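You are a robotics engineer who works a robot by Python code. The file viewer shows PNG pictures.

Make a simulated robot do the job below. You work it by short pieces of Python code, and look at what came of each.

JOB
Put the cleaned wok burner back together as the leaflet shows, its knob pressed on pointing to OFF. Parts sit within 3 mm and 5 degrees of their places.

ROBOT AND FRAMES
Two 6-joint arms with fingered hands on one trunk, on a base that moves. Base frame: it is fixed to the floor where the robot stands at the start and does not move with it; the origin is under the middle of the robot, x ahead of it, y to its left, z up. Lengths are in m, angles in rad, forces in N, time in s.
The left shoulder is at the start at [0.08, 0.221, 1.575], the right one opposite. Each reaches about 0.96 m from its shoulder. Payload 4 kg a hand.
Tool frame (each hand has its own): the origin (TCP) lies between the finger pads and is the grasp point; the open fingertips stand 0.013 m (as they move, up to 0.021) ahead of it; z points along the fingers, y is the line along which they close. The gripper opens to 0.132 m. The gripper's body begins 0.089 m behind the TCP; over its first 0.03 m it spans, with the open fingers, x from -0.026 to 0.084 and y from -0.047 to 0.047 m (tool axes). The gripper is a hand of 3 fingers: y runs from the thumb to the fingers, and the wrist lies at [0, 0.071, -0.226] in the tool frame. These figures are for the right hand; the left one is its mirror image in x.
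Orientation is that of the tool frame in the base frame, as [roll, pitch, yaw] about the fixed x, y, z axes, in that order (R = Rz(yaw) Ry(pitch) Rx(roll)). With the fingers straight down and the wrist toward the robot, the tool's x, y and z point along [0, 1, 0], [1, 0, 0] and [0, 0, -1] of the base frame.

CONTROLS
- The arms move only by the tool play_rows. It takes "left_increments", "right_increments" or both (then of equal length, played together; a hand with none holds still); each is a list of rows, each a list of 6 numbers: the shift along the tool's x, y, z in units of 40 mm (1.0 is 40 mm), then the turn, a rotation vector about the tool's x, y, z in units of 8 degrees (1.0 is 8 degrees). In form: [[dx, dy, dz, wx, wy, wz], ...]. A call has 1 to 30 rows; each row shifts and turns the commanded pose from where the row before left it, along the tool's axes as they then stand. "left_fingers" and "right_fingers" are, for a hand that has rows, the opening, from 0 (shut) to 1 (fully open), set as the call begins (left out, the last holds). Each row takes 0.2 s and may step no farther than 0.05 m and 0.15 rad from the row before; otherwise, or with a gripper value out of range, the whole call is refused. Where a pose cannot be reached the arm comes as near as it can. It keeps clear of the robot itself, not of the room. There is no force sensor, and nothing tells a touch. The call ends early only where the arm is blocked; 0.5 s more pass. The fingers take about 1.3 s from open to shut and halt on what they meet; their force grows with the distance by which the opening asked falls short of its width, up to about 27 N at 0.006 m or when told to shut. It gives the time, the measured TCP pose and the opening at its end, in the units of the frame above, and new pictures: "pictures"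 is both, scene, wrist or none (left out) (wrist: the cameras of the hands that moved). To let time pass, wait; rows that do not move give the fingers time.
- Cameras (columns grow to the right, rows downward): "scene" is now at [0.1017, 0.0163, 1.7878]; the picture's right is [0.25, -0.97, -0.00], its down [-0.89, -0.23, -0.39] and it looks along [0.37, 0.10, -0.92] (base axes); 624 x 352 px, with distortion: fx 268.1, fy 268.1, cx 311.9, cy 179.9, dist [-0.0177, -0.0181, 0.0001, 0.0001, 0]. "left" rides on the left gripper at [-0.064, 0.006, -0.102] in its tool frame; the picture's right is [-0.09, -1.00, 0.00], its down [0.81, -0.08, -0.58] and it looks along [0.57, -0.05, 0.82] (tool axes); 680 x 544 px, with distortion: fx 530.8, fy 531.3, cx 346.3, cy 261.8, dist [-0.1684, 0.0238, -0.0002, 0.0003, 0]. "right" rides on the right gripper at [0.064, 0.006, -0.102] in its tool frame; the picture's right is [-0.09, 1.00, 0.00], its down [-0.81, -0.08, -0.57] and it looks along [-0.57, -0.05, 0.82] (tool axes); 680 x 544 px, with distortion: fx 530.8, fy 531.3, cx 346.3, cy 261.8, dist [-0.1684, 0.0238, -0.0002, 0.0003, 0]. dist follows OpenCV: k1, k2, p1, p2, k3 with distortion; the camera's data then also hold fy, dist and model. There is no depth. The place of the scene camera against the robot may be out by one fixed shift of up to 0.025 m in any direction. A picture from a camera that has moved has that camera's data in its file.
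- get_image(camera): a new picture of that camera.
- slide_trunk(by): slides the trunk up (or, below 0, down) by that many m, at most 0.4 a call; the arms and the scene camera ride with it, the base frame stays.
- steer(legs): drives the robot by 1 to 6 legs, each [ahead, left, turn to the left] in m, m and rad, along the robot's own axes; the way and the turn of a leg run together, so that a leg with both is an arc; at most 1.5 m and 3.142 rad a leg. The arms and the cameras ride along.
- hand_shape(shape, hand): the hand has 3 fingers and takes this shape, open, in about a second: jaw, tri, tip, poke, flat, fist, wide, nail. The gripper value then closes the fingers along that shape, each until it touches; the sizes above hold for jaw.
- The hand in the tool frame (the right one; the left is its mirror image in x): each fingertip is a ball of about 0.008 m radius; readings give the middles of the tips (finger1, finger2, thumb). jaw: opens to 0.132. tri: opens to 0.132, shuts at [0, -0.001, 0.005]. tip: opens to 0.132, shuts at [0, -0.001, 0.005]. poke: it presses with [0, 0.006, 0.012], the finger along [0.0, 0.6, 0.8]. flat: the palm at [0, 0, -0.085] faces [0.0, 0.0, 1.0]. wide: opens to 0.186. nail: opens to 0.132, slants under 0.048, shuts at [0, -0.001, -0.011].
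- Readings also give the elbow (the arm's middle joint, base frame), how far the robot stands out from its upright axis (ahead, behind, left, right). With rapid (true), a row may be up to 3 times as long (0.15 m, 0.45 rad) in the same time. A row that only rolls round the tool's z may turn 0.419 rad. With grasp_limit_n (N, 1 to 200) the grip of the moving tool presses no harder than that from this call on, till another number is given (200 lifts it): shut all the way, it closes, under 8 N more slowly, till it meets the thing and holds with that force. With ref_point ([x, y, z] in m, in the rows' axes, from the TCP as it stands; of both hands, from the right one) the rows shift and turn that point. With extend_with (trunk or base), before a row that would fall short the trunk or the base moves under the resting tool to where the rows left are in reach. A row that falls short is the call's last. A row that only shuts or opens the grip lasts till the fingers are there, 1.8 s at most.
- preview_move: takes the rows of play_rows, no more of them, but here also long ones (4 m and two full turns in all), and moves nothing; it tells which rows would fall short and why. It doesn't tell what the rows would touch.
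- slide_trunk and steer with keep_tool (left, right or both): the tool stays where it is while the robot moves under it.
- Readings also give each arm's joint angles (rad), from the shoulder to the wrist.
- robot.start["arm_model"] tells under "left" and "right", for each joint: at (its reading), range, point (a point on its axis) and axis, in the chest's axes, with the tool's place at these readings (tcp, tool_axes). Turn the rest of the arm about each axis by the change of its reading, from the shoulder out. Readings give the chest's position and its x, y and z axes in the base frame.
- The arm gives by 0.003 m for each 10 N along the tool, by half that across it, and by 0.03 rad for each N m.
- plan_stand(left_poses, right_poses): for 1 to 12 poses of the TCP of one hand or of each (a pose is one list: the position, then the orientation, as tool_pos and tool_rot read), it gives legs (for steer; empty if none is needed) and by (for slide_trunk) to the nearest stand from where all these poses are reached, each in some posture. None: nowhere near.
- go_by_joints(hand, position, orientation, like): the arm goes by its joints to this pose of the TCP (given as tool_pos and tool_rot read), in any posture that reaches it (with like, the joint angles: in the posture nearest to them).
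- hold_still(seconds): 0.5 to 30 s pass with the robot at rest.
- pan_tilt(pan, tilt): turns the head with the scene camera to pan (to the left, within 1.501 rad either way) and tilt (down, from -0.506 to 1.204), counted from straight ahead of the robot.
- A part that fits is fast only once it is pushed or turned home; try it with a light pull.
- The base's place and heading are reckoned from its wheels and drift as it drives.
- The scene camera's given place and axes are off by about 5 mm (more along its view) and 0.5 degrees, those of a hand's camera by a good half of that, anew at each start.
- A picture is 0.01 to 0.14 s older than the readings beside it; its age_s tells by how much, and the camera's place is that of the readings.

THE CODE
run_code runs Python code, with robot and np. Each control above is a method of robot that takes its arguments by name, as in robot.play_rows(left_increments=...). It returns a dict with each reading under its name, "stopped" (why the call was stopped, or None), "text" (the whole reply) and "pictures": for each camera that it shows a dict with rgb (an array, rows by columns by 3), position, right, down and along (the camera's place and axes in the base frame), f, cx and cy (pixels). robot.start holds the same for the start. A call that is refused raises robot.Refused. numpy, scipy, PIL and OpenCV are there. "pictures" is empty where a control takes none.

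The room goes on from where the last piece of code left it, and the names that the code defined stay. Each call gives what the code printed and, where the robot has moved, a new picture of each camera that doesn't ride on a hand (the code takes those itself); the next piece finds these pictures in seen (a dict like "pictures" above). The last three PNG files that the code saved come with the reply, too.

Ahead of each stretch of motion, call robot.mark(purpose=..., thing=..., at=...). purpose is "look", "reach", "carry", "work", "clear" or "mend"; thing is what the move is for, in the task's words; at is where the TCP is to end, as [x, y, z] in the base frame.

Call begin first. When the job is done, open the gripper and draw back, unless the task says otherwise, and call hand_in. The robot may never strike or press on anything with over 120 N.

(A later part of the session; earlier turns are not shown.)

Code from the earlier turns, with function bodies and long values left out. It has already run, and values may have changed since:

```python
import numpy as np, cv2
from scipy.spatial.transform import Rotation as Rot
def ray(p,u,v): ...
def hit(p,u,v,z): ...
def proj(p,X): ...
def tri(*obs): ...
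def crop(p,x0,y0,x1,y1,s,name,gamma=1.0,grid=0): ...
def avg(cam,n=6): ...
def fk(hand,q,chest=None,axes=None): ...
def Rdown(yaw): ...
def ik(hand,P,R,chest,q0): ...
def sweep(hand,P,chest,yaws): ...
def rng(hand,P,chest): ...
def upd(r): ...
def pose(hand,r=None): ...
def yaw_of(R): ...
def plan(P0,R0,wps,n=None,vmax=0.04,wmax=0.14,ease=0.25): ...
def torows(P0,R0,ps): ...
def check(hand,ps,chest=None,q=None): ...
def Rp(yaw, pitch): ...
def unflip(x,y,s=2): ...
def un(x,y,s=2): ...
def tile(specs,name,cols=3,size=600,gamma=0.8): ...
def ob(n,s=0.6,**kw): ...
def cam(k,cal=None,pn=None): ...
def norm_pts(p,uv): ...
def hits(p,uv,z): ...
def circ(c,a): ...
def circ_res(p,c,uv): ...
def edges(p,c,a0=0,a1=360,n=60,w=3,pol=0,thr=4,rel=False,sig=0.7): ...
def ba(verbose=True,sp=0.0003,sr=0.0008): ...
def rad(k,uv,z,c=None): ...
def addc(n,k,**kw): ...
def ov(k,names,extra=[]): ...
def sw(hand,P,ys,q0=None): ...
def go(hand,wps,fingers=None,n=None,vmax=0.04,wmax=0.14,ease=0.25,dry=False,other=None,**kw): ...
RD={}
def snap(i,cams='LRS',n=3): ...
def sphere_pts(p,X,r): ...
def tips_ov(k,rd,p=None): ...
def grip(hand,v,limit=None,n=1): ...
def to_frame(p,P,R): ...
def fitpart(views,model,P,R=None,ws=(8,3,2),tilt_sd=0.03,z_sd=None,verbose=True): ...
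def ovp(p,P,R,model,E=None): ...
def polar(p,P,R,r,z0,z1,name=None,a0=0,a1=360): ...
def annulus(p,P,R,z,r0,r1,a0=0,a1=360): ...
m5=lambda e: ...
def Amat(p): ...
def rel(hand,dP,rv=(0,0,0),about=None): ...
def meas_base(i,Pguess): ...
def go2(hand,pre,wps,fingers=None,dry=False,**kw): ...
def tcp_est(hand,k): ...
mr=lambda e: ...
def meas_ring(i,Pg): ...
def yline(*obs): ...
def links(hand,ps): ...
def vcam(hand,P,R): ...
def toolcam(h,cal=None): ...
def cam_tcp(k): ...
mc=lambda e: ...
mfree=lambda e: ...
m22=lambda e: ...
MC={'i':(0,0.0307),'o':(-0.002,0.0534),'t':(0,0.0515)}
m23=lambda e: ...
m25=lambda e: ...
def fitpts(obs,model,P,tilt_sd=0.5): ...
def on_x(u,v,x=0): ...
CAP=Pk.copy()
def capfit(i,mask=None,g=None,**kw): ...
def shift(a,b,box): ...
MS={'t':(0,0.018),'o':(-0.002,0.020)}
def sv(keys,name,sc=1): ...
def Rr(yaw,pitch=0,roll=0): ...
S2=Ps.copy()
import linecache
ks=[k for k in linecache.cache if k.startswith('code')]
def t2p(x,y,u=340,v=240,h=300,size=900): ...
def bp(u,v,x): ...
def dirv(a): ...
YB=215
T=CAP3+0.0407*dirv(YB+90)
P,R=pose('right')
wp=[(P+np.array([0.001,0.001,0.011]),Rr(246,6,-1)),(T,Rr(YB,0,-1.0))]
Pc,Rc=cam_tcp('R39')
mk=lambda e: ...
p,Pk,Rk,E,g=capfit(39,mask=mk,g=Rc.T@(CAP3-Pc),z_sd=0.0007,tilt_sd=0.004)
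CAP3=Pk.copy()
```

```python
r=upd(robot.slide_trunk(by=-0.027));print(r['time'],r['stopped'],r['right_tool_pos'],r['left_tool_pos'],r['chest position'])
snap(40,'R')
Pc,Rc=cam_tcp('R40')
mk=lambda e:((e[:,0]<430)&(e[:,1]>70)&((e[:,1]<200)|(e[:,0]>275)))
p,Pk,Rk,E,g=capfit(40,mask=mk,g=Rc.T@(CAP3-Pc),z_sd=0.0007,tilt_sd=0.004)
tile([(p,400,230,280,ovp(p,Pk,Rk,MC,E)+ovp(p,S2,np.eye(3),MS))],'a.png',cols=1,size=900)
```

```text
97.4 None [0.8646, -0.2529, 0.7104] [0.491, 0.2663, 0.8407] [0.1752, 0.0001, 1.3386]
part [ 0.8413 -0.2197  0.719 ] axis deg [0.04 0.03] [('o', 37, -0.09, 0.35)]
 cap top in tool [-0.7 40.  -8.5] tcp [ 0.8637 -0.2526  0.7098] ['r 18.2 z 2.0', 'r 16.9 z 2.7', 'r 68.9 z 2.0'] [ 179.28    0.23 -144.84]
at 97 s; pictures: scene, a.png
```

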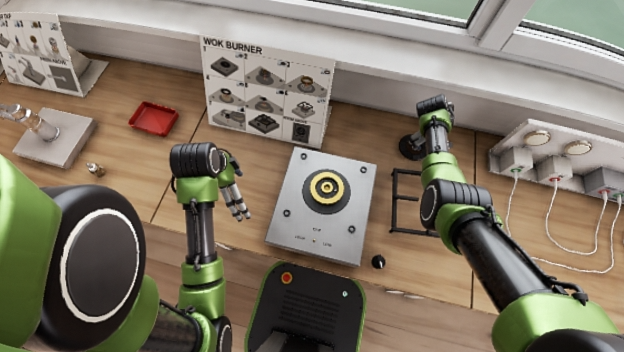

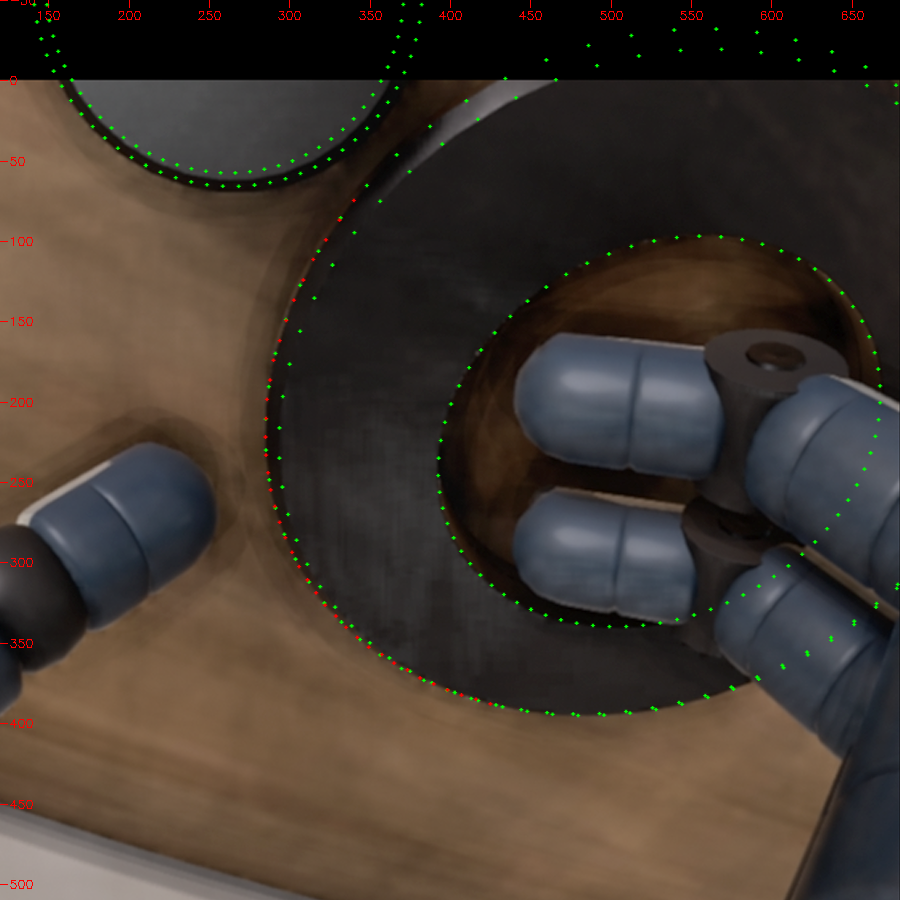

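```python
P,R=pose('right')
r=go('right',[(P+np.array([0,0,-0.0048])-0.0006*dirv(YB),R@Rot.from_euler('x',np.radians(-0.8)).as_matrix())],n=2)
r=grip('right',0.14,limit=15)
snap(41,'R')
Pc,Rc=cam_tcp('R41')
mk=lambda e:((e[:,0]<430)&(e[:,1]>80)&((e[:,1]<200)|(e[:,1]>340)))
p,Pk,Rk,E,g=capfit(41,mask=mk,g=Rc.T@(CAP3-Pc),z_sd=0.002,tilt_sd=0.01)
tile([(p,400,230,280,ovp(p,Pk,Rk,MC,E)+ovp(p,S2,np.eye(3),MS))],'a.png',cols=1,size=900)
```

```text
right rows 2 t 98.2 stopped None pos [ 0.8654 -0.2535  0.7092] err mm [ 0.3 -0.9  3.6] rot err deg [-0.32 -0.43 -0.46] yaw -145.3 grip 0.0385
 tips [[0.0114, 0.0264, -0.0108], [-0.0118, 0.0272, -0.0114], [0.0001, -0.0275, -0.0121]] q [-0.038, 0.635, 0.0, 0.679, -0.67, -1.014, -1.859] chest [0.1733, 0.0016, 1.3398]
right grip -> 0.0232 t 99.5 stopped None pos [ 0.8651 -0.2521  0.7064] rot [ 178.65    0.23 -145.19] tips [[0.0124, 0.0172, -0.0124], [-0.0121, 0.0187, -0.0117], [0.0005, -0.0175, -0.0143]]
part [ 0.8419 -0.2204  0.7192] axis deg [0.06 0.04] [('o', 22, 0.06, 0.59)]
 cap top in tool [  0.3  39.4 -12. ] tcp [ 0.8646 -0.2523  0.7063] ['r 25.3 z -0.3', 'r 24.1 z -0.7', 'r 56.9 z 0.9'] [ 178.65    0.23 -145.19]
at 100 s; pictures: scene, a.png
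```

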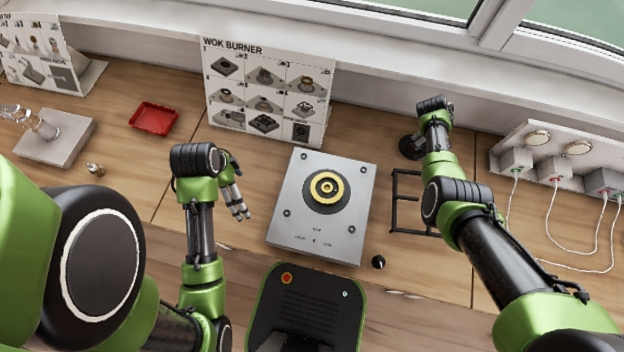

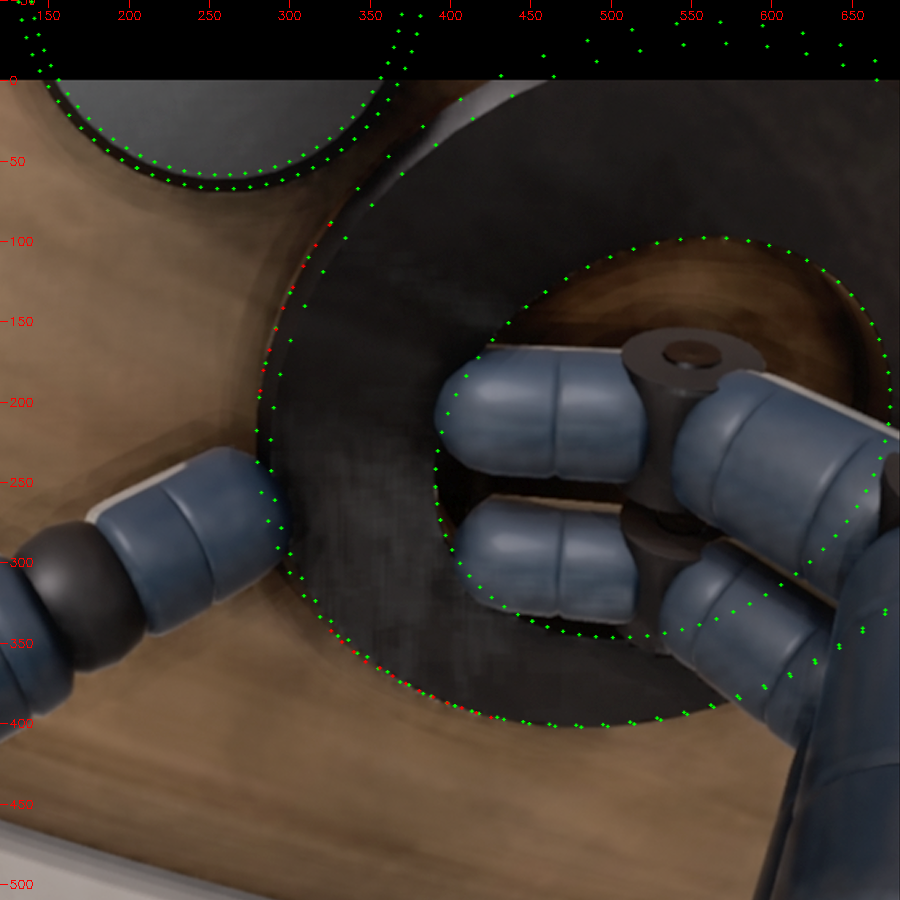

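```python
CAP4=Pk.copy();ZB=0.7103
PH0,RH0=Pc.copy(),Rc.copy()
def tiltT(t,delta,C):
    """rigid motion of the flat ring (centre C) when the side toward 'delta' is raised by t deg; returns (Q,o): X->Q X+o"""
    u=dirv(delta);ax=np.cross(u,[0,0,1.])
    t1=min(t,8.5);t2=t-t1
    a=np.array([C[0],C[1],ZB])-0.0335*u
    Q1=Rot.from_rotvec(ax*np.radians(t1)).as_matrix();o1=a-Q1@a
    b=Q1@(np.array([C[0],C[1],ZB+0.003])-0.0534*u)+o1
    Q2=Rot.from_rotvec(ax*np.radians(t2)).as_matrix();o2=b-Q2@b
    return Q2@Q1,Q2@o1+o2
DL=YB+90
def hand_at(t,dz=0.001,sh=np.zeros(3)):
    Q,o=tiltT(t,DL,CAP4);return Q@PH0+o+np.array([0,0,dz])+sh,Q@RH0
ps=[hand_at(t,dz) for t,dz in [(0.6,0.0007),(2,0.001),(4,0.001),(6.2,0.001),(8,0.001),(9,0.001)]]
print([(q[0]*1e3).round(1) for q in ps])
r=upd(robot.play_rows(right_increments=torows(PH0,RH0,ps)))
print(r['time'],r['stopped'],r['right_tool_pos'],r['right_grip_width'],r['right_fingertips'])
snap(42,'R')
Pc,Rc=cam_tcp('R42');Q,o=tiltT(9,DL,CAP4)
p=cam('R42')
tile([(p,400,230,280,ovp(p,Q@CAP4+o,Q,MC)+ovp(p,S2,np.eye(3),MS))],'a.png',cols=1,size=900)
```

```text
[array([ 864.6, -252.3,  707.7]), array([ 864.6, -252.4,  709.8]), array([ 864.6, -252.4,  712.3]), array([ 864.6, -252.3,  715.1]), array([ 864.5, -252.2,  717.4]), array([ 864.4, -252.1,  718.9])]
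101.3 None [0.8645, -0.251, 0.7181] 0.018 [[0.0119, 0.0156, -0.011], [-0.0126, 0.0158, -0.0127], [-0.0001, -0.0179, -0.0125]]
at 101 s; pictures: scene, a.png
```

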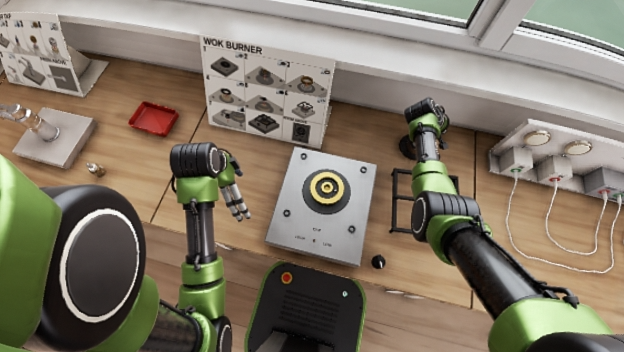

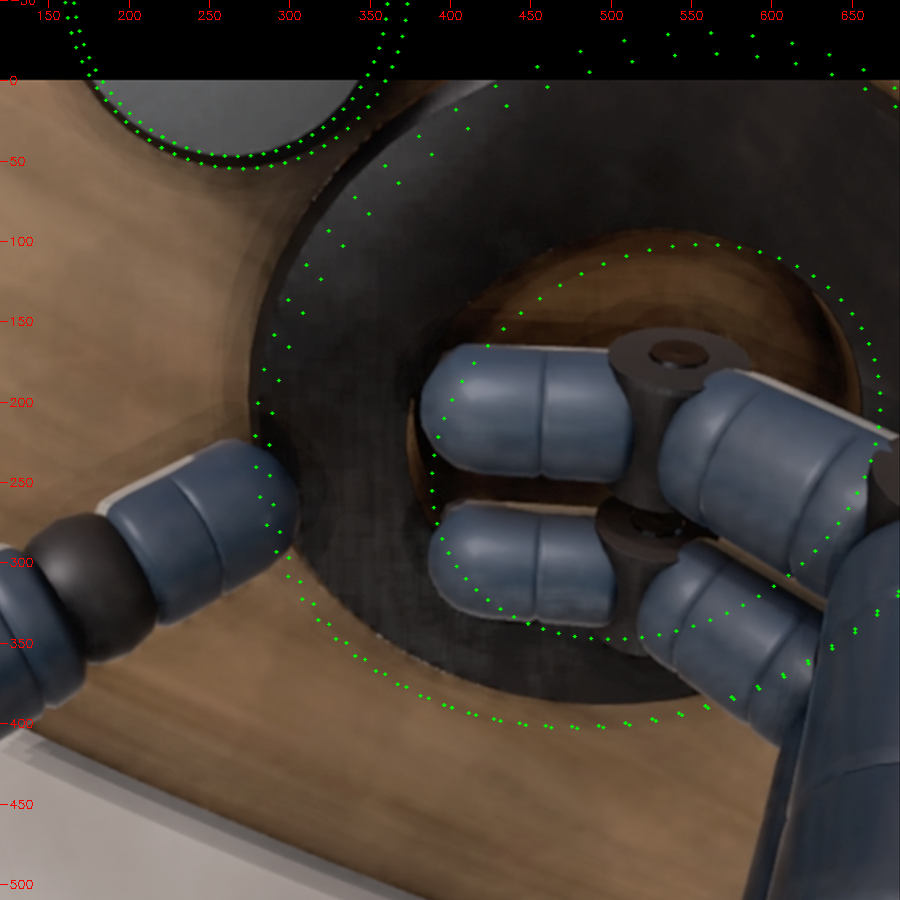

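```python
def t2p(x,y,u,v,h,size=900): return (u+(x-size/2)*2*h/size, v+(y-size/2)*2*h/size)
o=[t2p(*q,400,230,280) for q in [(497,81),(400,130),(315,202),(262,310),(248,400),(320,580),(410,655),(520,695),(610,705),(680,695)]]
ii=[t2p(*q,400,230,280) for q in [(408,440),(470,303),(560,248),(680,228),(790,265),(845,335),(862,420)]]
Pk,Rk=fitpts([(p,'o',np.array(o)),(p,'i',np.array(ii))],MC,CAP4)
print(['r %.1f z %.1f'%(np.hypot(*X[:2])*1e3,X[2]*1e3) for X in [Rk.T@(Pc+Rc@np.array(t)-Pk) for t in RD[42]['right_fingertips']]])
print('heights',[((Pc+Rc@np.array(t))[2]-ZB)*1e3 for t in RD[42]['right_fingertips']])
tile([(p,400,230,280,ovp(p,Pk,Rk,MC)+ovp(p,S2,np.eye(3),MS))],'a.png',cols=1,size=900,gamma=0.6)
```

```text
[ 0.8426 -0.2212  0.7197] [-1.  1.] [ 9.7  4.6 -2.6 -2.2 -2.7  1.2  0.5  0.2 -1.4  0.4 -2.7 -3.7 -2.  -2.9 -3.5 -0.7 -1.7 -0.  -0. ]
['r 24.2 z 7.4', 'r 23.2 z 9.0', 'r 53.7 z 12.3']
heights [np.float64(17.174736471454622), np.float64(18.94577110984863), np.float64(22.949327389048314)]
at 101 s; pictures: a.png
```

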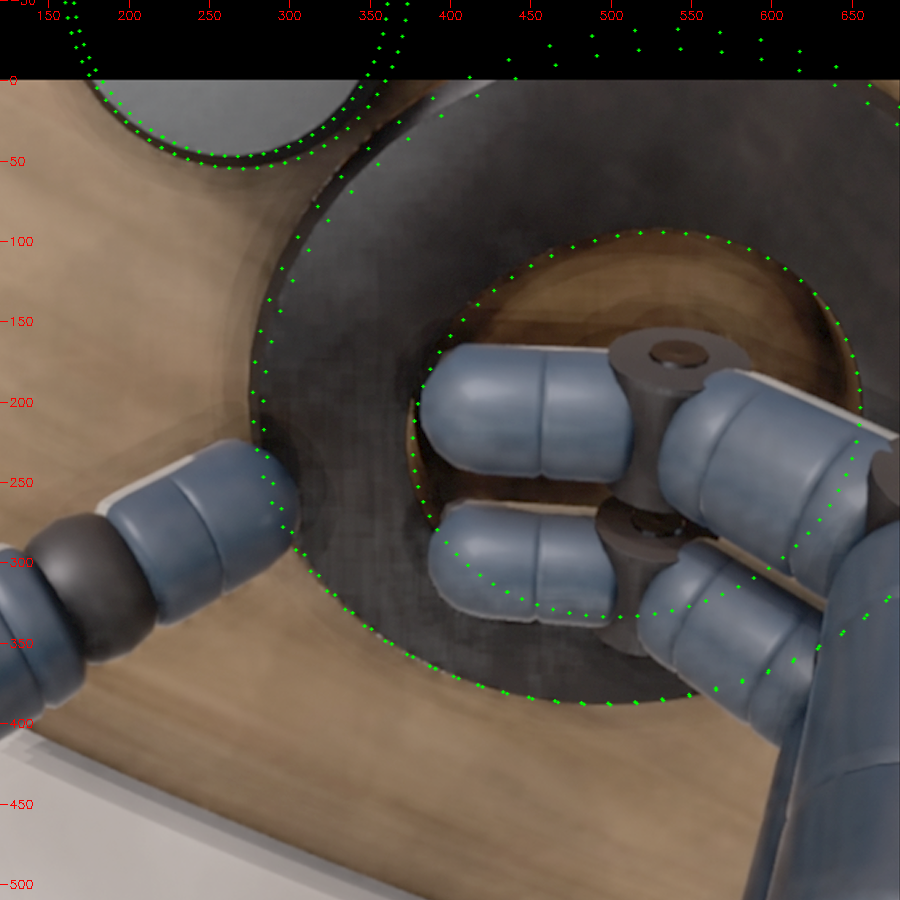

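```python
tile([('R26',280,210,280)],'a.png',cols=1,size=900,gamma=0.6)
tile([('L24',505,510,45),('L25',505,510,45),('L26',505,510,45)],'b.png',cols=3,size=600,gamma=0.6)
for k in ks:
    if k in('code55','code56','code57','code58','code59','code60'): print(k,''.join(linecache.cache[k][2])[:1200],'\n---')
```

```text
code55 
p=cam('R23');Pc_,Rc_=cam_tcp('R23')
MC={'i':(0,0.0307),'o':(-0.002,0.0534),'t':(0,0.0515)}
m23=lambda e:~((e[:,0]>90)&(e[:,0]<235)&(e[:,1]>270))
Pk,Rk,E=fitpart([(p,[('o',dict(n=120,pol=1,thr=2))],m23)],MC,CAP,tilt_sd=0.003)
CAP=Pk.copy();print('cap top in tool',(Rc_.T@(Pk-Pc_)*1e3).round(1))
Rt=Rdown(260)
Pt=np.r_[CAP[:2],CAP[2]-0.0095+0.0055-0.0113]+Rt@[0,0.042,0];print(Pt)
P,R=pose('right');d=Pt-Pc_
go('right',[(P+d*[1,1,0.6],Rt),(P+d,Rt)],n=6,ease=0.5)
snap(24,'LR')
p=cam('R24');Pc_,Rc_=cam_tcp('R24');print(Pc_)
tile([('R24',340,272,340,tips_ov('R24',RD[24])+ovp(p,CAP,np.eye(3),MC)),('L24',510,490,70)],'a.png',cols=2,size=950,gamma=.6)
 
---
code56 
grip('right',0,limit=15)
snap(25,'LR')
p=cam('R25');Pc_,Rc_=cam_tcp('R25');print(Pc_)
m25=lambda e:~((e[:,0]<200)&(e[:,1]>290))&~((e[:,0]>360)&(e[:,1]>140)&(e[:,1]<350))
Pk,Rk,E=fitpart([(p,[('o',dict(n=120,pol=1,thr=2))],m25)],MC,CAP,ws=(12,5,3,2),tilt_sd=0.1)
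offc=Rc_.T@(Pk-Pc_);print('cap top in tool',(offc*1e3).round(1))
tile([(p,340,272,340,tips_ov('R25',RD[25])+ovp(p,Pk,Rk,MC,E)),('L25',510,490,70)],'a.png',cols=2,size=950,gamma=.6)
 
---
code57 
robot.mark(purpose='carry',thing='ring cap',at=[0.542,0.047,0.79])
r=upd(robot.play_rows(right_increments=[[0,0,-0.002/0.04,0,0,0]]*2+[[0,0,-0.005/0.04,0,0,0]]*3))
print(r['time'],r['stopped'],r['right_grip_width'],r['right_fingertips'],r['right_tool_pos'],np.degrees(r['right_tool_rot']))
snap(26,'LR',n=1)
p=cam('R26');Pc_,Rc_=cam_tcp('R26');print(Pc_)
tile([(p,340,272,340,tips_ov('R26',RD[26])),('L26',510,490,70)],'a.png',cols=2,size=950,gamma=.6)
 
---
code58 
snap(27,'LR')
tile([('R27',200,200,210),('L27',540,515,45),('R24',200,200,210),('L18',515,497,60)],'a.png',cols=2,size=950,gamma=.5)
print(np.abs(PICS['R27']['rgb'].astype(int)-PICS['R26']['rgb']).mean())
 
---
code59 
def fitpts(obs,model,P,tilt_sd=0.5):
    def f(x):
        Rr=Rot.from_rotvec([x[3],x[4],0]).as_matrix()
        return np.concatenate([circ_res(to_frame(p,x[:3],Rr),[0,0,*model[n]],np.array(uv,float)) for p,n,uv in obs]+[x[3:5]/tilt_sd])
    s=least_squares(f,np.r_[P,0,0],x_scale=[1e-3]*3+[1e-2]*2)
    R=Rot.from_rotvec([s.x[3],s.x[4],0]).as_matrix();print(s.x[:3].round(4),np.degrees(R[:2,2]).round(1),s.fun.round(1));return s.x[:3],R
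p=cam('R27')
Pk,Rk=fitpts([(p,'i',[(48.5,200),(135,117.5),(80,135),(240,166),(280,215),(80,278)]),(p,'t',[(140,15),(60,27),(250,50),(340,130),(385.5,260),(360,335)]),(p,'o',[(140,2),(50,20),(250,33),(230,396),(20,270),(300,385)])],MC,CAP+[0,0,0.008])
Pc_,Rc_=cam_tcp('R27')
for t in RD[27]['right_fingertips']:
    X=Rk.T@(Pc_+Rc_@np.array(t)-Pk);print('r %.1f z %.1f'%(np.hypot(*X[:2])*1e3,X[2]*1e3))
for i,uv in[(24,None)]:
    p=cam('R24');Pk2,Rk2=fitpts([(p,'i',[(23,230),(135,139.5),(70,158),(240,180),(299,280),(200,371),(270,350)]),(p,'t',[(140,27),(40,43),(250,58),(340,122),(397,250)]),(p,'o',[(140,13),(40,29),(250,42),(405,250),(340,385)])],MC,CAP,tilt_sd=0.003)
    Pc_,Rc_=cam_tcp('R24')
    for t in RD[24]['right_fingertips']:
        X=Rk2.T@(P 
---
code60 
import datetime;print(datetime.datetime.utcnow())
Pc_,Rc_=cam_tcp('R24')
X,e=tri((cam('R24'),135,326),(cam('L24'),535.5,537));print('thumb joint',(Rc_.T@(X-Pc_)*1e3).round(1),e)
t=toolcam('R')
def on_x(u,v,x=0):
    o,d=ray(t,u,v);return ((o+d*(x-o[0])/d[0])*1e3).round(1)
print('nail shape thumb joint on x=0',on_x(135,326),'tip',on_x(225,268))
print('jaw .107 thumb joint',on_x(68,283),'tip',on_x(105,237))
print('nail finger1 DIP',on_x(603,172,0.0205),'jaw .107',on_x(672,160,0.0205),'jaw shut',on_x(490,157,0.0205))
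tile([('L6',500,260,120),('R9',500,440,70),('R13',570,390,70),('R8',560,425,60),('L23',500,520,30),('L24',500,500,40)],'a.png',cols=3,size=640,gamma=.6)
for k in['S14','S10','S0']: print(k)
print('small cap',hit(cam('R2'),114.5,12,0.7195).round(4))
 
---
at 101 s; pictures: a.png, b.png
```

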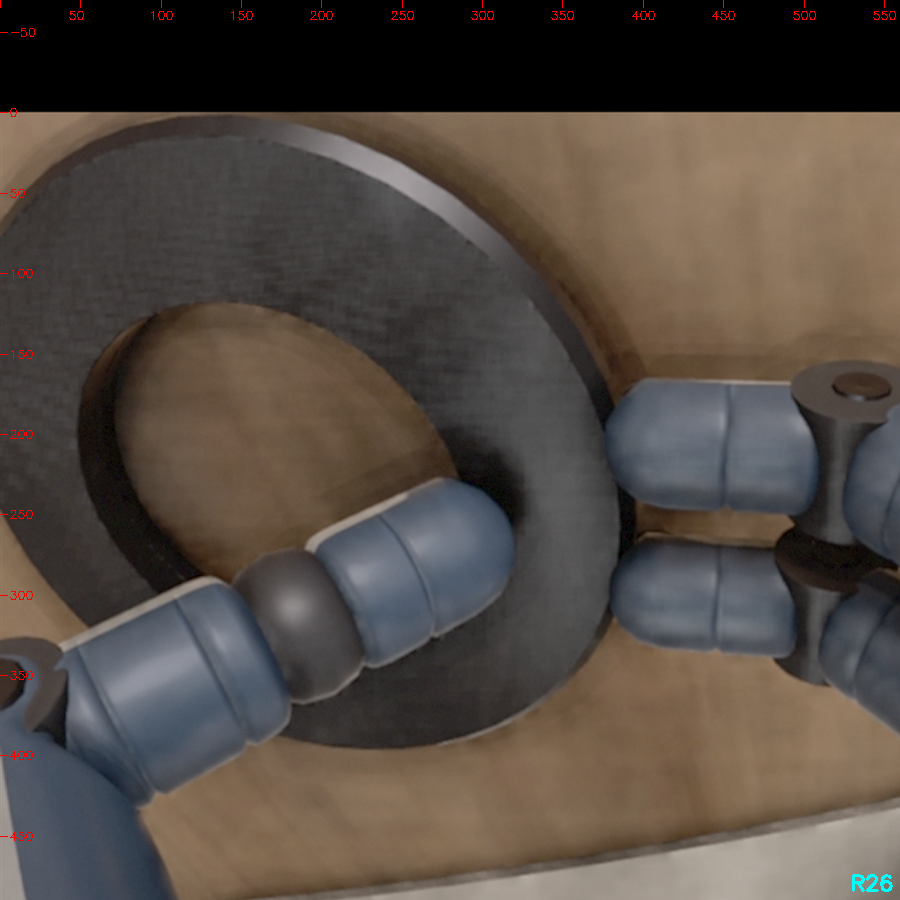

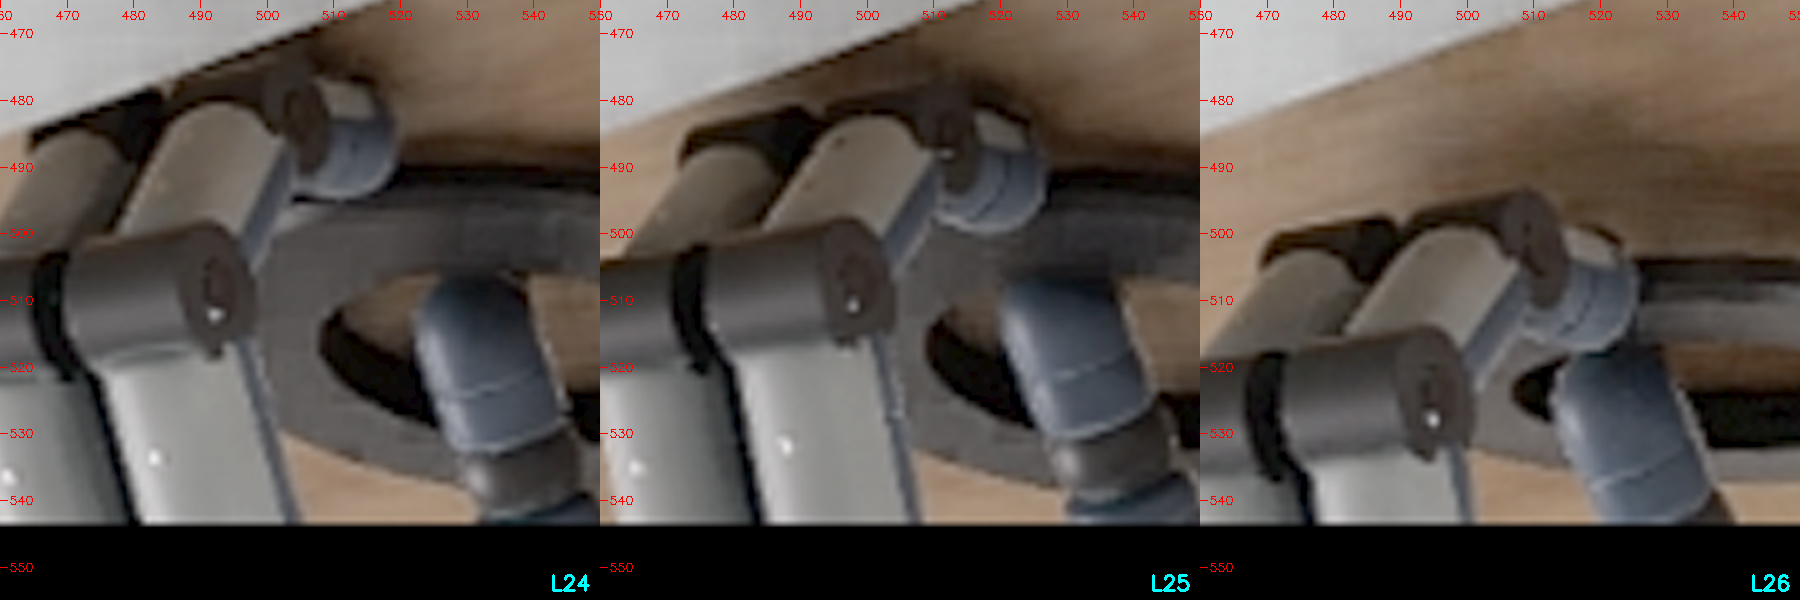

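```python
p=cam('R27')
Pk,Rk=fitpts([(p,'i',[(48.5,200),(135,117.5),(80,135),(240,166),(280,215),(80,278)]),(p,'t',[(140,15),(60,27),(250,50),(340,130),(385.5,260),(360,335)]),(p,'o',[(140,2),(50,20),(250,33),(230,396),(20,270),(300,385)])],MC,CAP+[0,0,0.008])
Pc_,Rc_=cam_tcp('R27')
for t in RD[27]['right_fingertips']:
    X=Rk.T@(Pc_+Rc_@np.array(t)-Pk);print('r %.1f z %.1f'%(np.hypot(*X[:2])*1e3,X[2]*1e3))
print(robot.start.keys())
print(robot.start['text'][:3000])
```

```text
[ 0.8641 -0.0182  0.7256] [ 9.7 -2.5] [-0.7 -0.7  0.7  2.  -1.1 -0.5  1.   0.2  0.3 -1.3 -1.   2.2  0.6 -1.4 -0.6 -1.8  1.8  0.3  0.1  0.3]
r 60.3 z 0.2
r 58.9 z -0.7
r 30.3 z 8.2
dict_keys(['stopped', 'text', 'time', 'left_tool_pos', 'left_tool_rot', 'left_grip_width', 'left_shape', 'left_fingertips', 'left_joint angles', 'left_elbow', 'right_tool_pos', 'right_tool_rot', 'right_grip_width', 'right_shape', 'right_fingertips', 'right_joint angles', 'right_elbow', 'trunk travel left (down, up)', 'robot x, y, heading', 'stands out', 'chest position', 'chest axes', 'head pan, tilt', 'pictures', 'arm_model'])
time: 0.0
left_tool_pos: [0.5885, 0.28, 0.9389]
left_tool_rot: [-3.14, 0.0, 1.57]
left_grip_width: 0.1317
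left_shape: jaw
left_fingertips: [[-0.0125, 0.0736, 0.0049], [0.0121, 0.0741, 0.0052], [0.0004, -0.0746, 0.0049]]
left_joint angles: [0.105, 0.677, 0.0, 0.583, -0.073, -1.953, -0.108]
left_elbow: [0.3414, 0.25, 1.3048]
right_tool_pos: [0.3094, -0.5784, 0.9394]
right_tool_rot: [-3.14, -0.001, 1.57]
right_grip_width: 0.1319
right_shape: jaw
right_fingertips: [[0.0112, 0.0744, 0.0044], [-0.0118, 0.0741, 0.0048], [0.0001, -0.0747, 0.0041]]
right_joint angles: [0.876, 0.239, 0.0, 1.285, -0.56, -1.953, -0.974]
right_elbow: [0.1597, -0.3167, 1.2238]
trunk travel left (down, up): [-0.828, 0.012]
robot x, y, heading: [-0.0009, -0.0006, 0.001]
stands out: [0.716, 0.29, 0.324, 0.633]
chest position: [0.0045, -0.0011, 1.5753]
chest axes: [[1.0, 0.0, -0.0026], [0.0, 1.0, 0.0007], [0.0026, -0.0007, 1.0]]
head pan, tilt: [0.255, 1.169]
at 101 s; pictures: none, as the robot has not moved
```

```python
CAP4=np.array([0.8422,-0.2208,0.7195])
for YB in [255,262,270]:
    DL=YB-90
    T=CAP4+0.0413*dirv(DL);T[2]=0.7228
    PH0,RH0=T.copy(),Rr(YB,0,0)
    CF=S2-0.030*dirv(220);sh=(CF-CAP4)*[1,1,0]
    P,R=pose('right')
    wp=[(P+[0,0,0.025],Rr(215)),(T+[0,0,0.018],RH0),(T,RH0),hand_at(15.5),hand_at(15.5,sh=sh),hand_at(6,sh=sh),(CF+[0,0,0.03],Rr(220))]
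    print(YB);ps=go('right',wp,dry=True)
print(robot.start['arm_model']['right'])
```

```text
255
right 0 [ 0.864 -0.251  0.731] -145 [-0.07  0.56  0.    0.84 -0.75 -1.08 -1.85] 0.0
right 3 [ 0.851 -0.242  0.743] -133 [-0.05  0.48  0.    1.03 -0.55 -1.05 -2.18] 0.0
right 6 [ 0.803 -0.211  0.741] -108 [-0.06  0.28  0.    1.33 -0.29 -0.97 -2.68] 0.0
right 9 [ 0.809 -0.223  0.746] -105 [ 0.    0.48  0.    1.07 -0.12 -1.14 -2.86] 0.0
right 12 [ 0.807 -0.265  0.732] -113 [ 0.05  0.35  0.    1.21 -0.24 -0.99 -2.73] 0.0
right 15 [ 0.829 -0.272  0.741] -133 [ 0.01  0.42  0.    1.12 -0.51 -1.07 -2.26] 0.0
right 17 [ 0.843 -0.275  0.749] -140 [ 0.    0.47  0.    1.06 -0.58 -1.12 -2.13] 0.0
18 every row is in reach
right fingertips at the last pose, as now bent (base frame): [[0.824, -0.272, 0.761], [0.842, -0.256, 0.762], [0.855, -0.29, 0.762]]
262
right 0 [ 0.864 -0.251  0.73 ] -145 [-0.07  0.56  0.    0.84 -0.75 -1.08 -1.85] 0.0
right 3 [ 0.855 -0.246  0.743] -134 [-0.04  0.5   0.    1.   -0.56 -1.05 -2.16] 0.0
right 6 [ 0.81  -0.22   0.742] -109 [-0.05  0.3   0.    1.3  -0.3  -0.96 -2.67] 0.0
right 9 [ 0.805 -0.215  0.74 ] -98 [-0.02  0.4   0.    1.17 -0.09 -1.06 -2.96] 0.0
right 11 [ 0.809 -0.27   0.746] -98 [ 0.07  0.48  0.    1.07 -0.08 -1.12 -3.  ] 0.013
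right 12 [ 0.804 -0.27   0.732] -98 [ 0.07  0.36  0.    1.2  -0.1  -0.98 -3.  ] 0.0101
right 15 [ 0.815 -0.271  0.735] -122 [ 0.04  0.37  0.    1.19 -0.37 -1.01 -2.52] 0.0
right 18 [ 0.838 -0.275  0.746] -137 [ 0.01  0.45  0.    1.09 -0.55 -1.1  -2.18] 0.0
right 19 [ 0.843 -0.275  0.749] -140 [ 0.    0.47  0.    1.06 -0.58 -1.12 -2.13] 0.0
20 right hand would fall short: row 12 (row 12: joint 6 at its end (1 is at the shoulder); short by 0.034 m and 0.017 rad; another posture of the arm reaches the last pose; with extend_with the robot looks for a place from which the rows are in reach)
right fingertips at the last pose, as now bent (base frame): [[0.824, -0.271, 0.761], [0.842, -0.256, 0.762], [0.855, -0.289, 0.762]]
270
right 0 [ 0.864 -0.251  0.73 ] -145 [-0.07  0.56  0.    0.84 -0.75 -1.08 -1.85] 0.0
right 3 [ 0.858 -0.248  0.743] -134 [-0.04  0.52  0.    0.98 -0.57 -1.05 -2.15] 0.0
right 6 [ 0.82  -0.23   0.742] -110 [-0.03  0.33  0.    1.26 -0.3  -0.95 -2.67] 0.0
right 8 [ 0.802 -0.221  0.741] -93 [-0.02  0.26  0.    1.35 -0.1  -0.92 -3.  ] 0.0079
right 9 [ 0.801 -0.221  0.724] -90 [-0.03  0.29  0.    1.27 -0.12 -0.89 -3.  ] 0.0172
right 10 [ 0.805 -0.221  0.74 ] -90 [-0.03  0.4   0.    1.17 -0.11 -1.05 -3.  ] 0.0205
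right 11 [ 0.808 -0.232  0.746] -90 [-0.01  0.48  0.    1.07 -0.11 -1.12 -3.  ] 0.0255
right 12 [ 0.808 -0.275  0.746] -90 [ 0.04  0.48  0.    1.06 -0.13 -1.1  -3.  ] 0.0386
right 13 [ 0.804 -0.275  0.732] -90 [ 0.04  0.35  0.    1.2  -0.15 -0.96 -3.  ] 0.036
right 14 [ 0.805 -0.275  0.732] -98 [ 0.07  0.34  0.    1.22 -0.1  -0.96 -3.  ] 0.0103
right 15 [ 0.807 -0.275  0.732] -107 [ 0.07  0.34  0.    1.22 -0.16 -0.96 -2.88] 0.0
right 18 [ 0.825 -0.275  0.74 ] -129 [ 0.03  0.4   0.    1.15 -0.46 -1.04 -2.37] 0.0
right 21 [ 0.843 -0.275  0.749] -140 [ 0.    0.47  0.    1.06 -0.58 -1.12 -2.13] 0.0
22 right hand would fall short: row 10, 12, 13 (row 10: joint 6 at its end (1 is at the shoulder); short by 0.014 m and 0.052 rad; another posture of the arm reaches the last pose; with extend_with the robot looks for a place from which the rows are in reach)
right fingertips at the last pose, as now bent (base frame): [[0.824, -0.272, 0.761], [0.842, -0.256, 0.762], [0.855, -0.29, 0.762]]
{'at': [0.87528, 0.23841, 0.0, 1.28421, -0.55973, -1.95372, -0.9732], 'range': [[-1.8675, 1.8675], [-1.15192, 2.16421], [0.0, 0.0], [0.03491, 2.56563], [-2.86234, 2.86234], [-2.00713, 2.00713], [-3.00197, 3.00197]], 'point': [[0.0756, -0.2197, 0.1041], [0.0759, -0.2198, 0.0005], [0.0932, -0.2403, -0.1088], [0.1572, -0.3163, -0.3547], [0.2262, -0.3989, -0.3976], [0.375, -0.5772, -0.4083], [0.3303, -0.5773, -0.4621]], 'axis': [[0.0026, -0.0007, -1.0], [-0.7677, -0.6408, -0.0016], [0.0, 0.0, 0.0], [-0.7677, -0.6408, -0.0016], [0.6402, -0.7669, -0.0461], [-0.6355, -0.5623, 0.5291], [-0.6396, -0.0005, -0.7687]], 'slides': [False, False, False, False, False, False, False], 'tcp': [0.3053, -0.5774, -0.6342], 'tool_axes': [[0.0001, 1.0, -0.0007], [1.0, -0.0001, 0.0042], [0.0042, -0.0007, -1.0]]}
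at 101 s; pictures: scene
```

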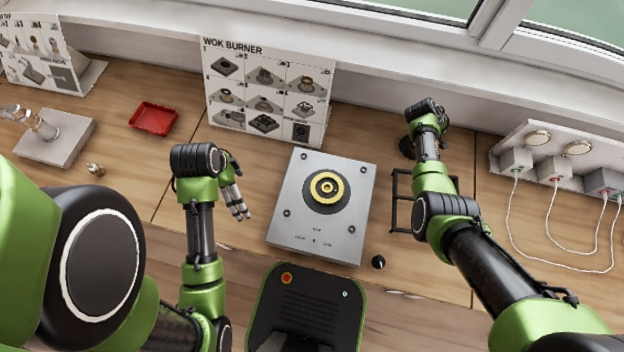

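```python
YB=253;DL=YB-90
T=CAP4+0.0413*dirv(DL);T[2]=0.7228
robot.mark(purpose='mend',thing='ring cap',at=[float(x) for x in T])
P,R=pose('right')
r=go('right',[(P+[-0.004,0.003,0.024],Rr(220))],n=3)
r=upd(robot.hand_shape(shape='jaw',hand='right'))
r=go('right',[([0.835,-0.232,0.745],Rr(238)),(T+[0,0,0.017],Rr(YB))],fingers=0.28,n=7)
snap(43,'R')
Pc,Rc=cam_tcp('R43')
mk=lambda e:((e[:,1]<130)|((e[:,0]>200)&(e[:,0]<370)))&(e[:,1]>5)
p,Pk,Rk,E,g=capfit(43,mask=mk,g=Rc.T@(CAP4-Pc),z_sd=0.0007,tilt_sd=0.004)
tile([(p,340,272,340,ovp(p,Pk,Rk,MC,E)+ovp(p,S2,np.eye(3),MS))],'a.png',cols=1,size=900)
```

```text
right rows 3 t 102.5 stopped None pos [ 0.8614 -0.2485  0.7419] err mm [ 0.9 -0.5 -0.2] rot err deg [-0.33 -0.2   0.37] yaw -139.6 grip 0.0186
 tips [[0.0117, 0.0163, -0.011], [-0.012, 0.0173, -0.0111], [-0.0001, -0.0179, -0.0125]] q [-0.047, 0.534, 0.0, 0.949, -0.614, -1.091, -2.047] chest [0.1758, 0.0004, 1.3394]
right rows 7 t 105.4 stopped None pos [ 0.8007 -0.2097  0.74  ] err mm [-2.  -1.   0.2] rot err deg [-0.1   0.07 -0.2 ] yaw -107.2 grip 0.038
 tips [[0.0118, 0.0272, 0.0049], [-0.012, 0.0275, 0.0053], [0.0003, -0.0258, 0.0039]] q [-0.068, 0.278, 0.0, 1.34, -0.284, -0.972, -2.693] chest [0.1753, 0.0004, 1.3394]
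part [ 0.844  -0.2219  0.7193] axis deg [0.03 0.03] [('o', 51, 0.01, 0.31)]
 cap top in tool [ -1.1 -44.2  20.8] tcp [ 0.8015 -0.21    0.7402] ['r 72.6 z 16.0', 'r 72.5 z 15.6', 'r 18.5 z 16.9'] [ 179.97   -0.11 -107.2 ]
at 105 s; pictures: scene, a.png
```

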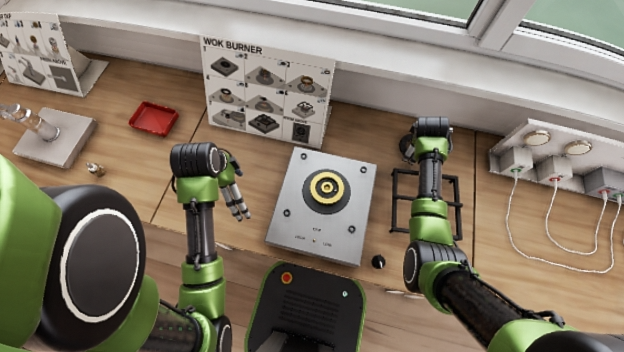

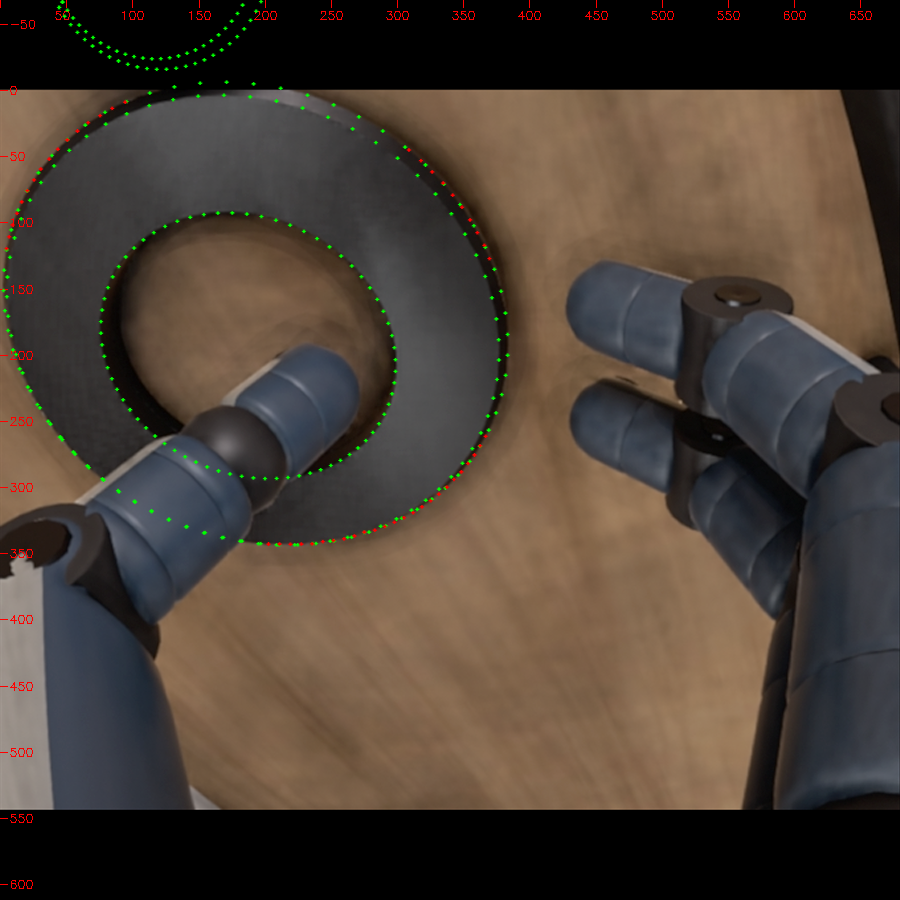

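```python
CAP4=Pk.copy()
P,R=pose('right')
dP=R@np.array([-0.0011,-0.0030,0])+[0,0,-0.0190]
r=go('right',[(P+dP*[1,1,0.55],Rr(YB)),(P+dP,Rr(YB))],n=4,ease=0.5)
r=grip('right',0.10,limit=9)
snap(44,'R')
Pc,Rc=cam_tcp('R44')
mk=lambda e:((e[:,1]<130)|((e[:,0]>200)&(e[:,0]<345)))&(e[:,1]>5)
p,Pk,Rk,E,g=capfit(44,mask=mk,g=Rc.T@(CAP4-Pc),z_sd=0.001,tilt_sd=0.02)
tile([(p,300,230,300,ovp(p,Pk,Rk,MC,E)+ovp(p,S2,np.eye(3),MS))],'a.png',cols=1,size=900,gamma=.65)
```

```text
right rows 4 t 106.6 stopped None pos [ 0.8063 -0.2078  0.7251] err mm [2.4 1.7 4.1] rot err deg [-0.12  0.    0.26] yaw -106.7 grip 0.0373
 tips [[0.0127, 0.0263, 0.0044], [-0.0119, 0.0258, 0.005], [-0.0004, -0.0265, 0.0038]] q [-0.066, 0.293, 0.0, 1.267, -0.29, -0.913, -2.684] chest [0.1736, 0.0002, 1.3412]
right grip -> 0.0238 t 107.4 stopped None pos [ 0.804  -0.209   0.7234] rot [ 179.91   -0.11 -106.74] tips [[0.0118, 0.0178, 0.0041], [-0.0116, 0.0168, 0.0043], [0.0002, -0.0174, 0.0018]]
part [ 0.8442 -0.2218  0.7203] axis deg [-0.2  -0.13] [('o', 34, 0.0, 0.32)]
 cap top in tool [  0.5 -41.3   3.3] tcp [ 0.8049 -0.2095  0.7237] ['r 60.1 z -0.4', 'r 59.3 z -0.7', 'r 23.8 z 1.7'] [ 179.91   -0.11 -106.74]
at 107 s; pictures: scene, a.png
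```

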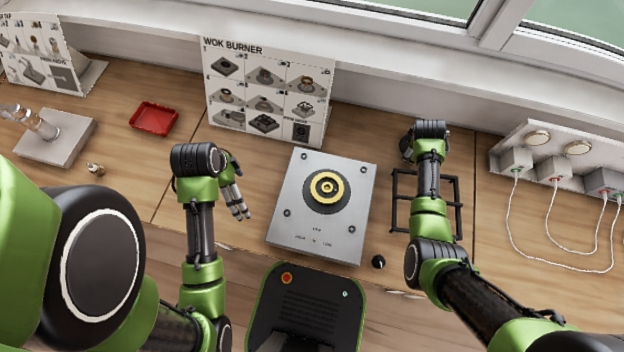

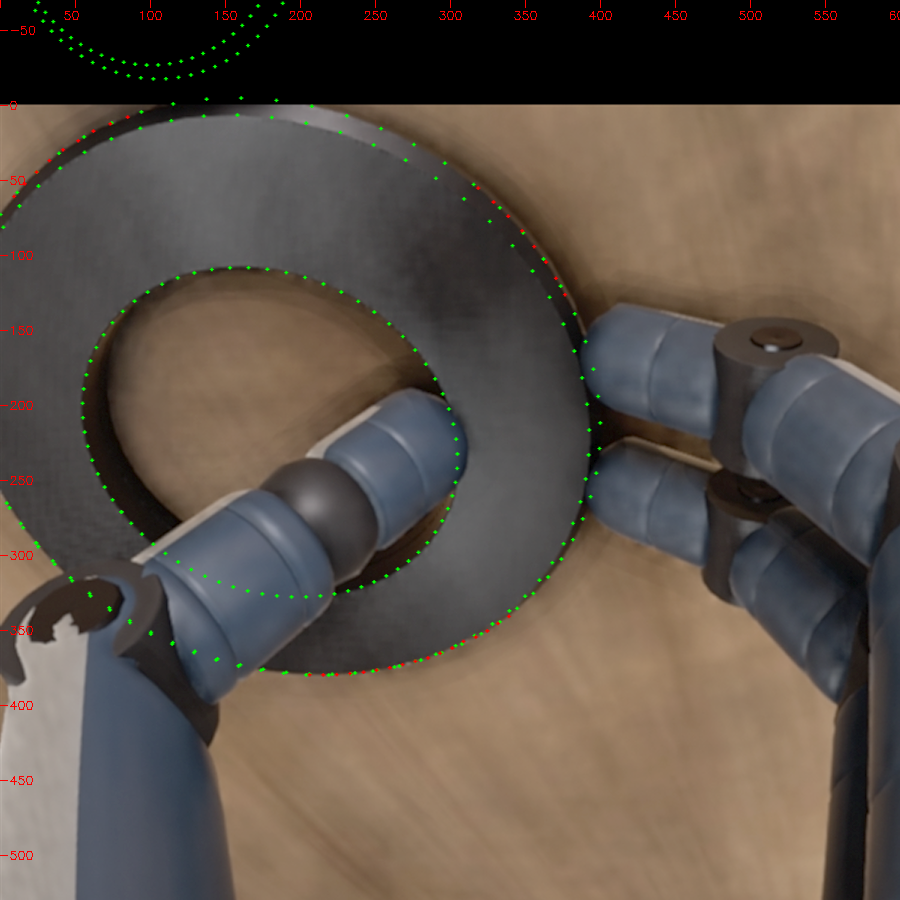

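```python
CAP4=np.array([Pk[0],Pk[1],0.7195]);PH0,RH0=Pc.copy(),Rc.copy()
FT=PH0+RH0@np.array([0,0.0115,0.005])
def hand_at(t,dz=0.0033,sh=np.zeros(3),lag=2.5):
    ax=np.cross(dirv(DL),[0,0,1.]);Qd=Rot.from_rotvec(-ax*np.radians(lag*min(t/3,1))).as_matrix()
    Q,o=tiltT(t,DL,CAP4);return Q@(FT+Qd@(PH0-FT))+o+np.array([0,0,dz])+sh,Q@Qd@RH0
ps=[hand_at(t,dz) for t,dz in [(0.2,0.0013),(0.8,0.0026),(2,0.0033),(3.8,.0033),(6,.0033),(8.4,.0033),(10.8,.0033),(13,.0033),(14.8,.0033),(16,.0033)]]
print([(q[0]*1e3).round(1) for q in ps])
CMD=ps[-1]
r=upd(robot.play_rows(right_increments=torows(PH0,RH0,ps)))
print(r['time'],r['stopped'],r['right_tool_pos'],r['right_grip_width'],r['right_fingertips'])
snap(45,'R',n=2)
Pc,Rc=cam_tcp('R45');Q,o=tiltT(16,DL,CAP4)
p=cam('R45')
tile([(p,300,230,300,ovp(p,Q@CAP4+o,Q,MC)+ovp(p,S2,np.eye(3),MS))],'a.png',cols=1,size=900,gamma=.65)
```

```text
[array([ 804.9, -209.5,  725.3]), array([ 805. , -209.5,  727.5]), array([ 805.3, -209.6,  730. ]), array([ 805.7, -209.7,  732.5]), array([ 806.5, -210. ,  735.3]), array([ 807.4, -210.2,  738.3]), array([ 808.5, -210.6,  742.1]), array([ 809.6, -210.9,  745.6]), array([ 810.6, -211.2,  748.4]), array([ 811.3, -211.4,  750.3])]
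109.9 None [0.8111, -0.2095, 0.7475] 0.0118 [[0.0123, 0.0139, 0.0045], [-0.0122, 0.0145, 0.0055], [0.0008, -0.0172, 0.004]]
at 110 s; pictures: scene, a.png
```

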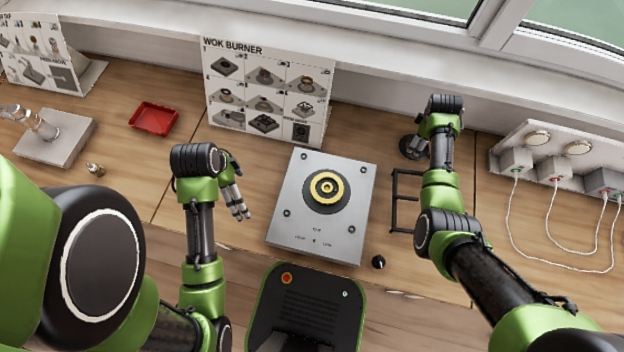

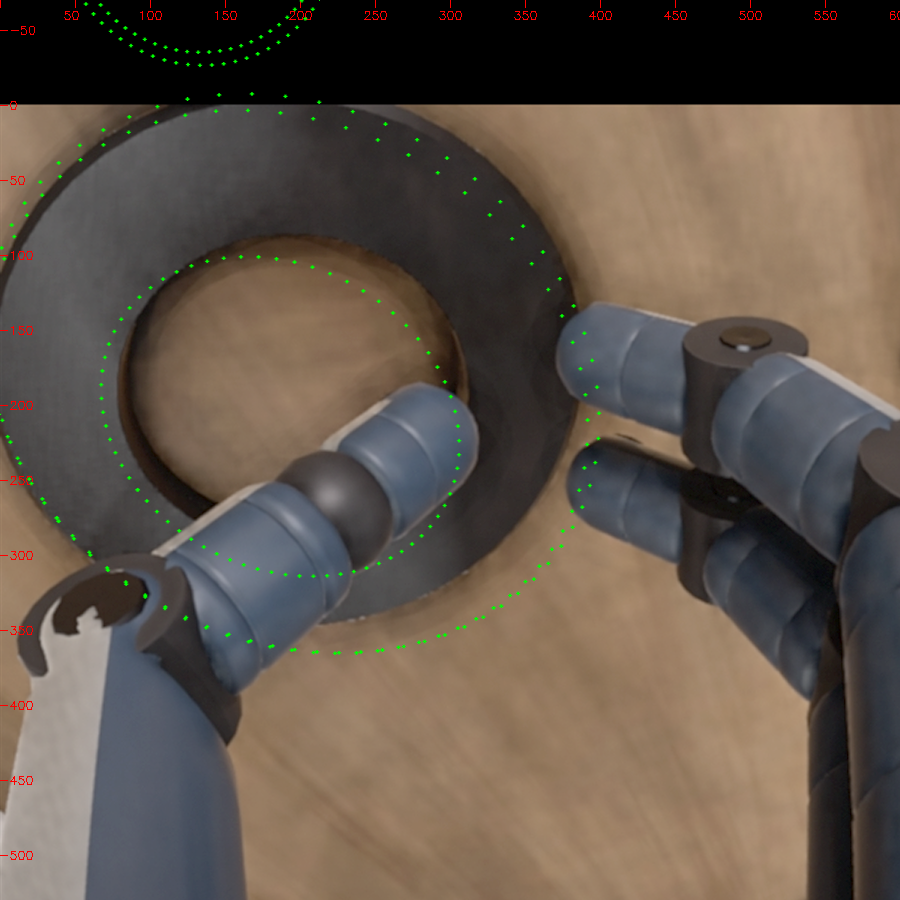

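```python
T=CAP4+0.0405*dirv(DL);T[2]=0.7075
robot.mark(purpose='mend',thing='ring cap',at=[float(x) for x in T])
r=go('right',[([0.828,-0.216,0.742],Rr(YB))],n=4)
r=upd(robot.hand_shape(shape='nail',hand='right'))
r=go('right',[([0.822,-0.2145,0.741],Rr(YB)),(T+[0,0,0.022],Rr(YB))],fingers=0.25,n=6,ease=0.5)
snap(46,'R')
Pc,Rc=cam_tcp('R46')
mk=lambda e:((e[:,1]<130)|((e[:,0]>230)&(e[:,0]<370)))&(e[:,1]>5)
p,Pk,Rk,E,g=capfit(46,mask=mk,g=Rc.T@(CAP4-Pc),z_sd=0.0007,tilt_sd=0.004)
tile([(p,340,272,340,ovp(p,Pk,Rk,MC,E)+ovp(p,S2,np.eye(3),MS))],'a.png',cols=1,size=900)
```

```text
right rows 4 t 111.2 stopped None pos [ 0.8277 -0.2169  0.7427] err mm [-0.3 -0.9  0.7] rot err deg [-0.16  0.26  0.2 ] yaw -106.8 grip 0.0124
 tips [[0.0117, 0.0147, 0.0053], [-0.0122, 0.0145, 0.0055], [0.0008, -0.0172, 0.004]] q [-0.049, 0.356, 0.0, 1.232, -0.271, -0.939, -2.716] chest [0.1745, 0.0017, 1.3383]
right rows 6 t 113.9 stopped None pos [ 0.8069 -0.2092  0.7282] err mm [ 1.4  0.8 -1.3] rot err deg [-0.11 -0.18  0.14] yaw -106.9 grip 0.0377
 tips [[0.0114, 0.0277, -0.0113], [-0.0118, 0.0257, -0.0119], [-0.0002, -0.027, -0.0122]] q [-0.065, 0.29, 0.0, 1.286, -0.284, -0.927, -2.69] chest [0.1744, 0.0017, 1.3383]
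part [ 0.8425 -0.2209  0.7195] axis deg [-0.01  0.01] [('o', 42, 0.01, 0.43)]
 cap top in tool [ -1.1 -39.4   9.3] tcp [ 0.8044 -0.2106  0.7288] ['r 68.3 z 20.6', 'r 66.0 z 21.2', 'r 12.5 z 21.5'] [-179.79   -0.06 -106.86]
at 114 s; pictures: scene, a.png
```

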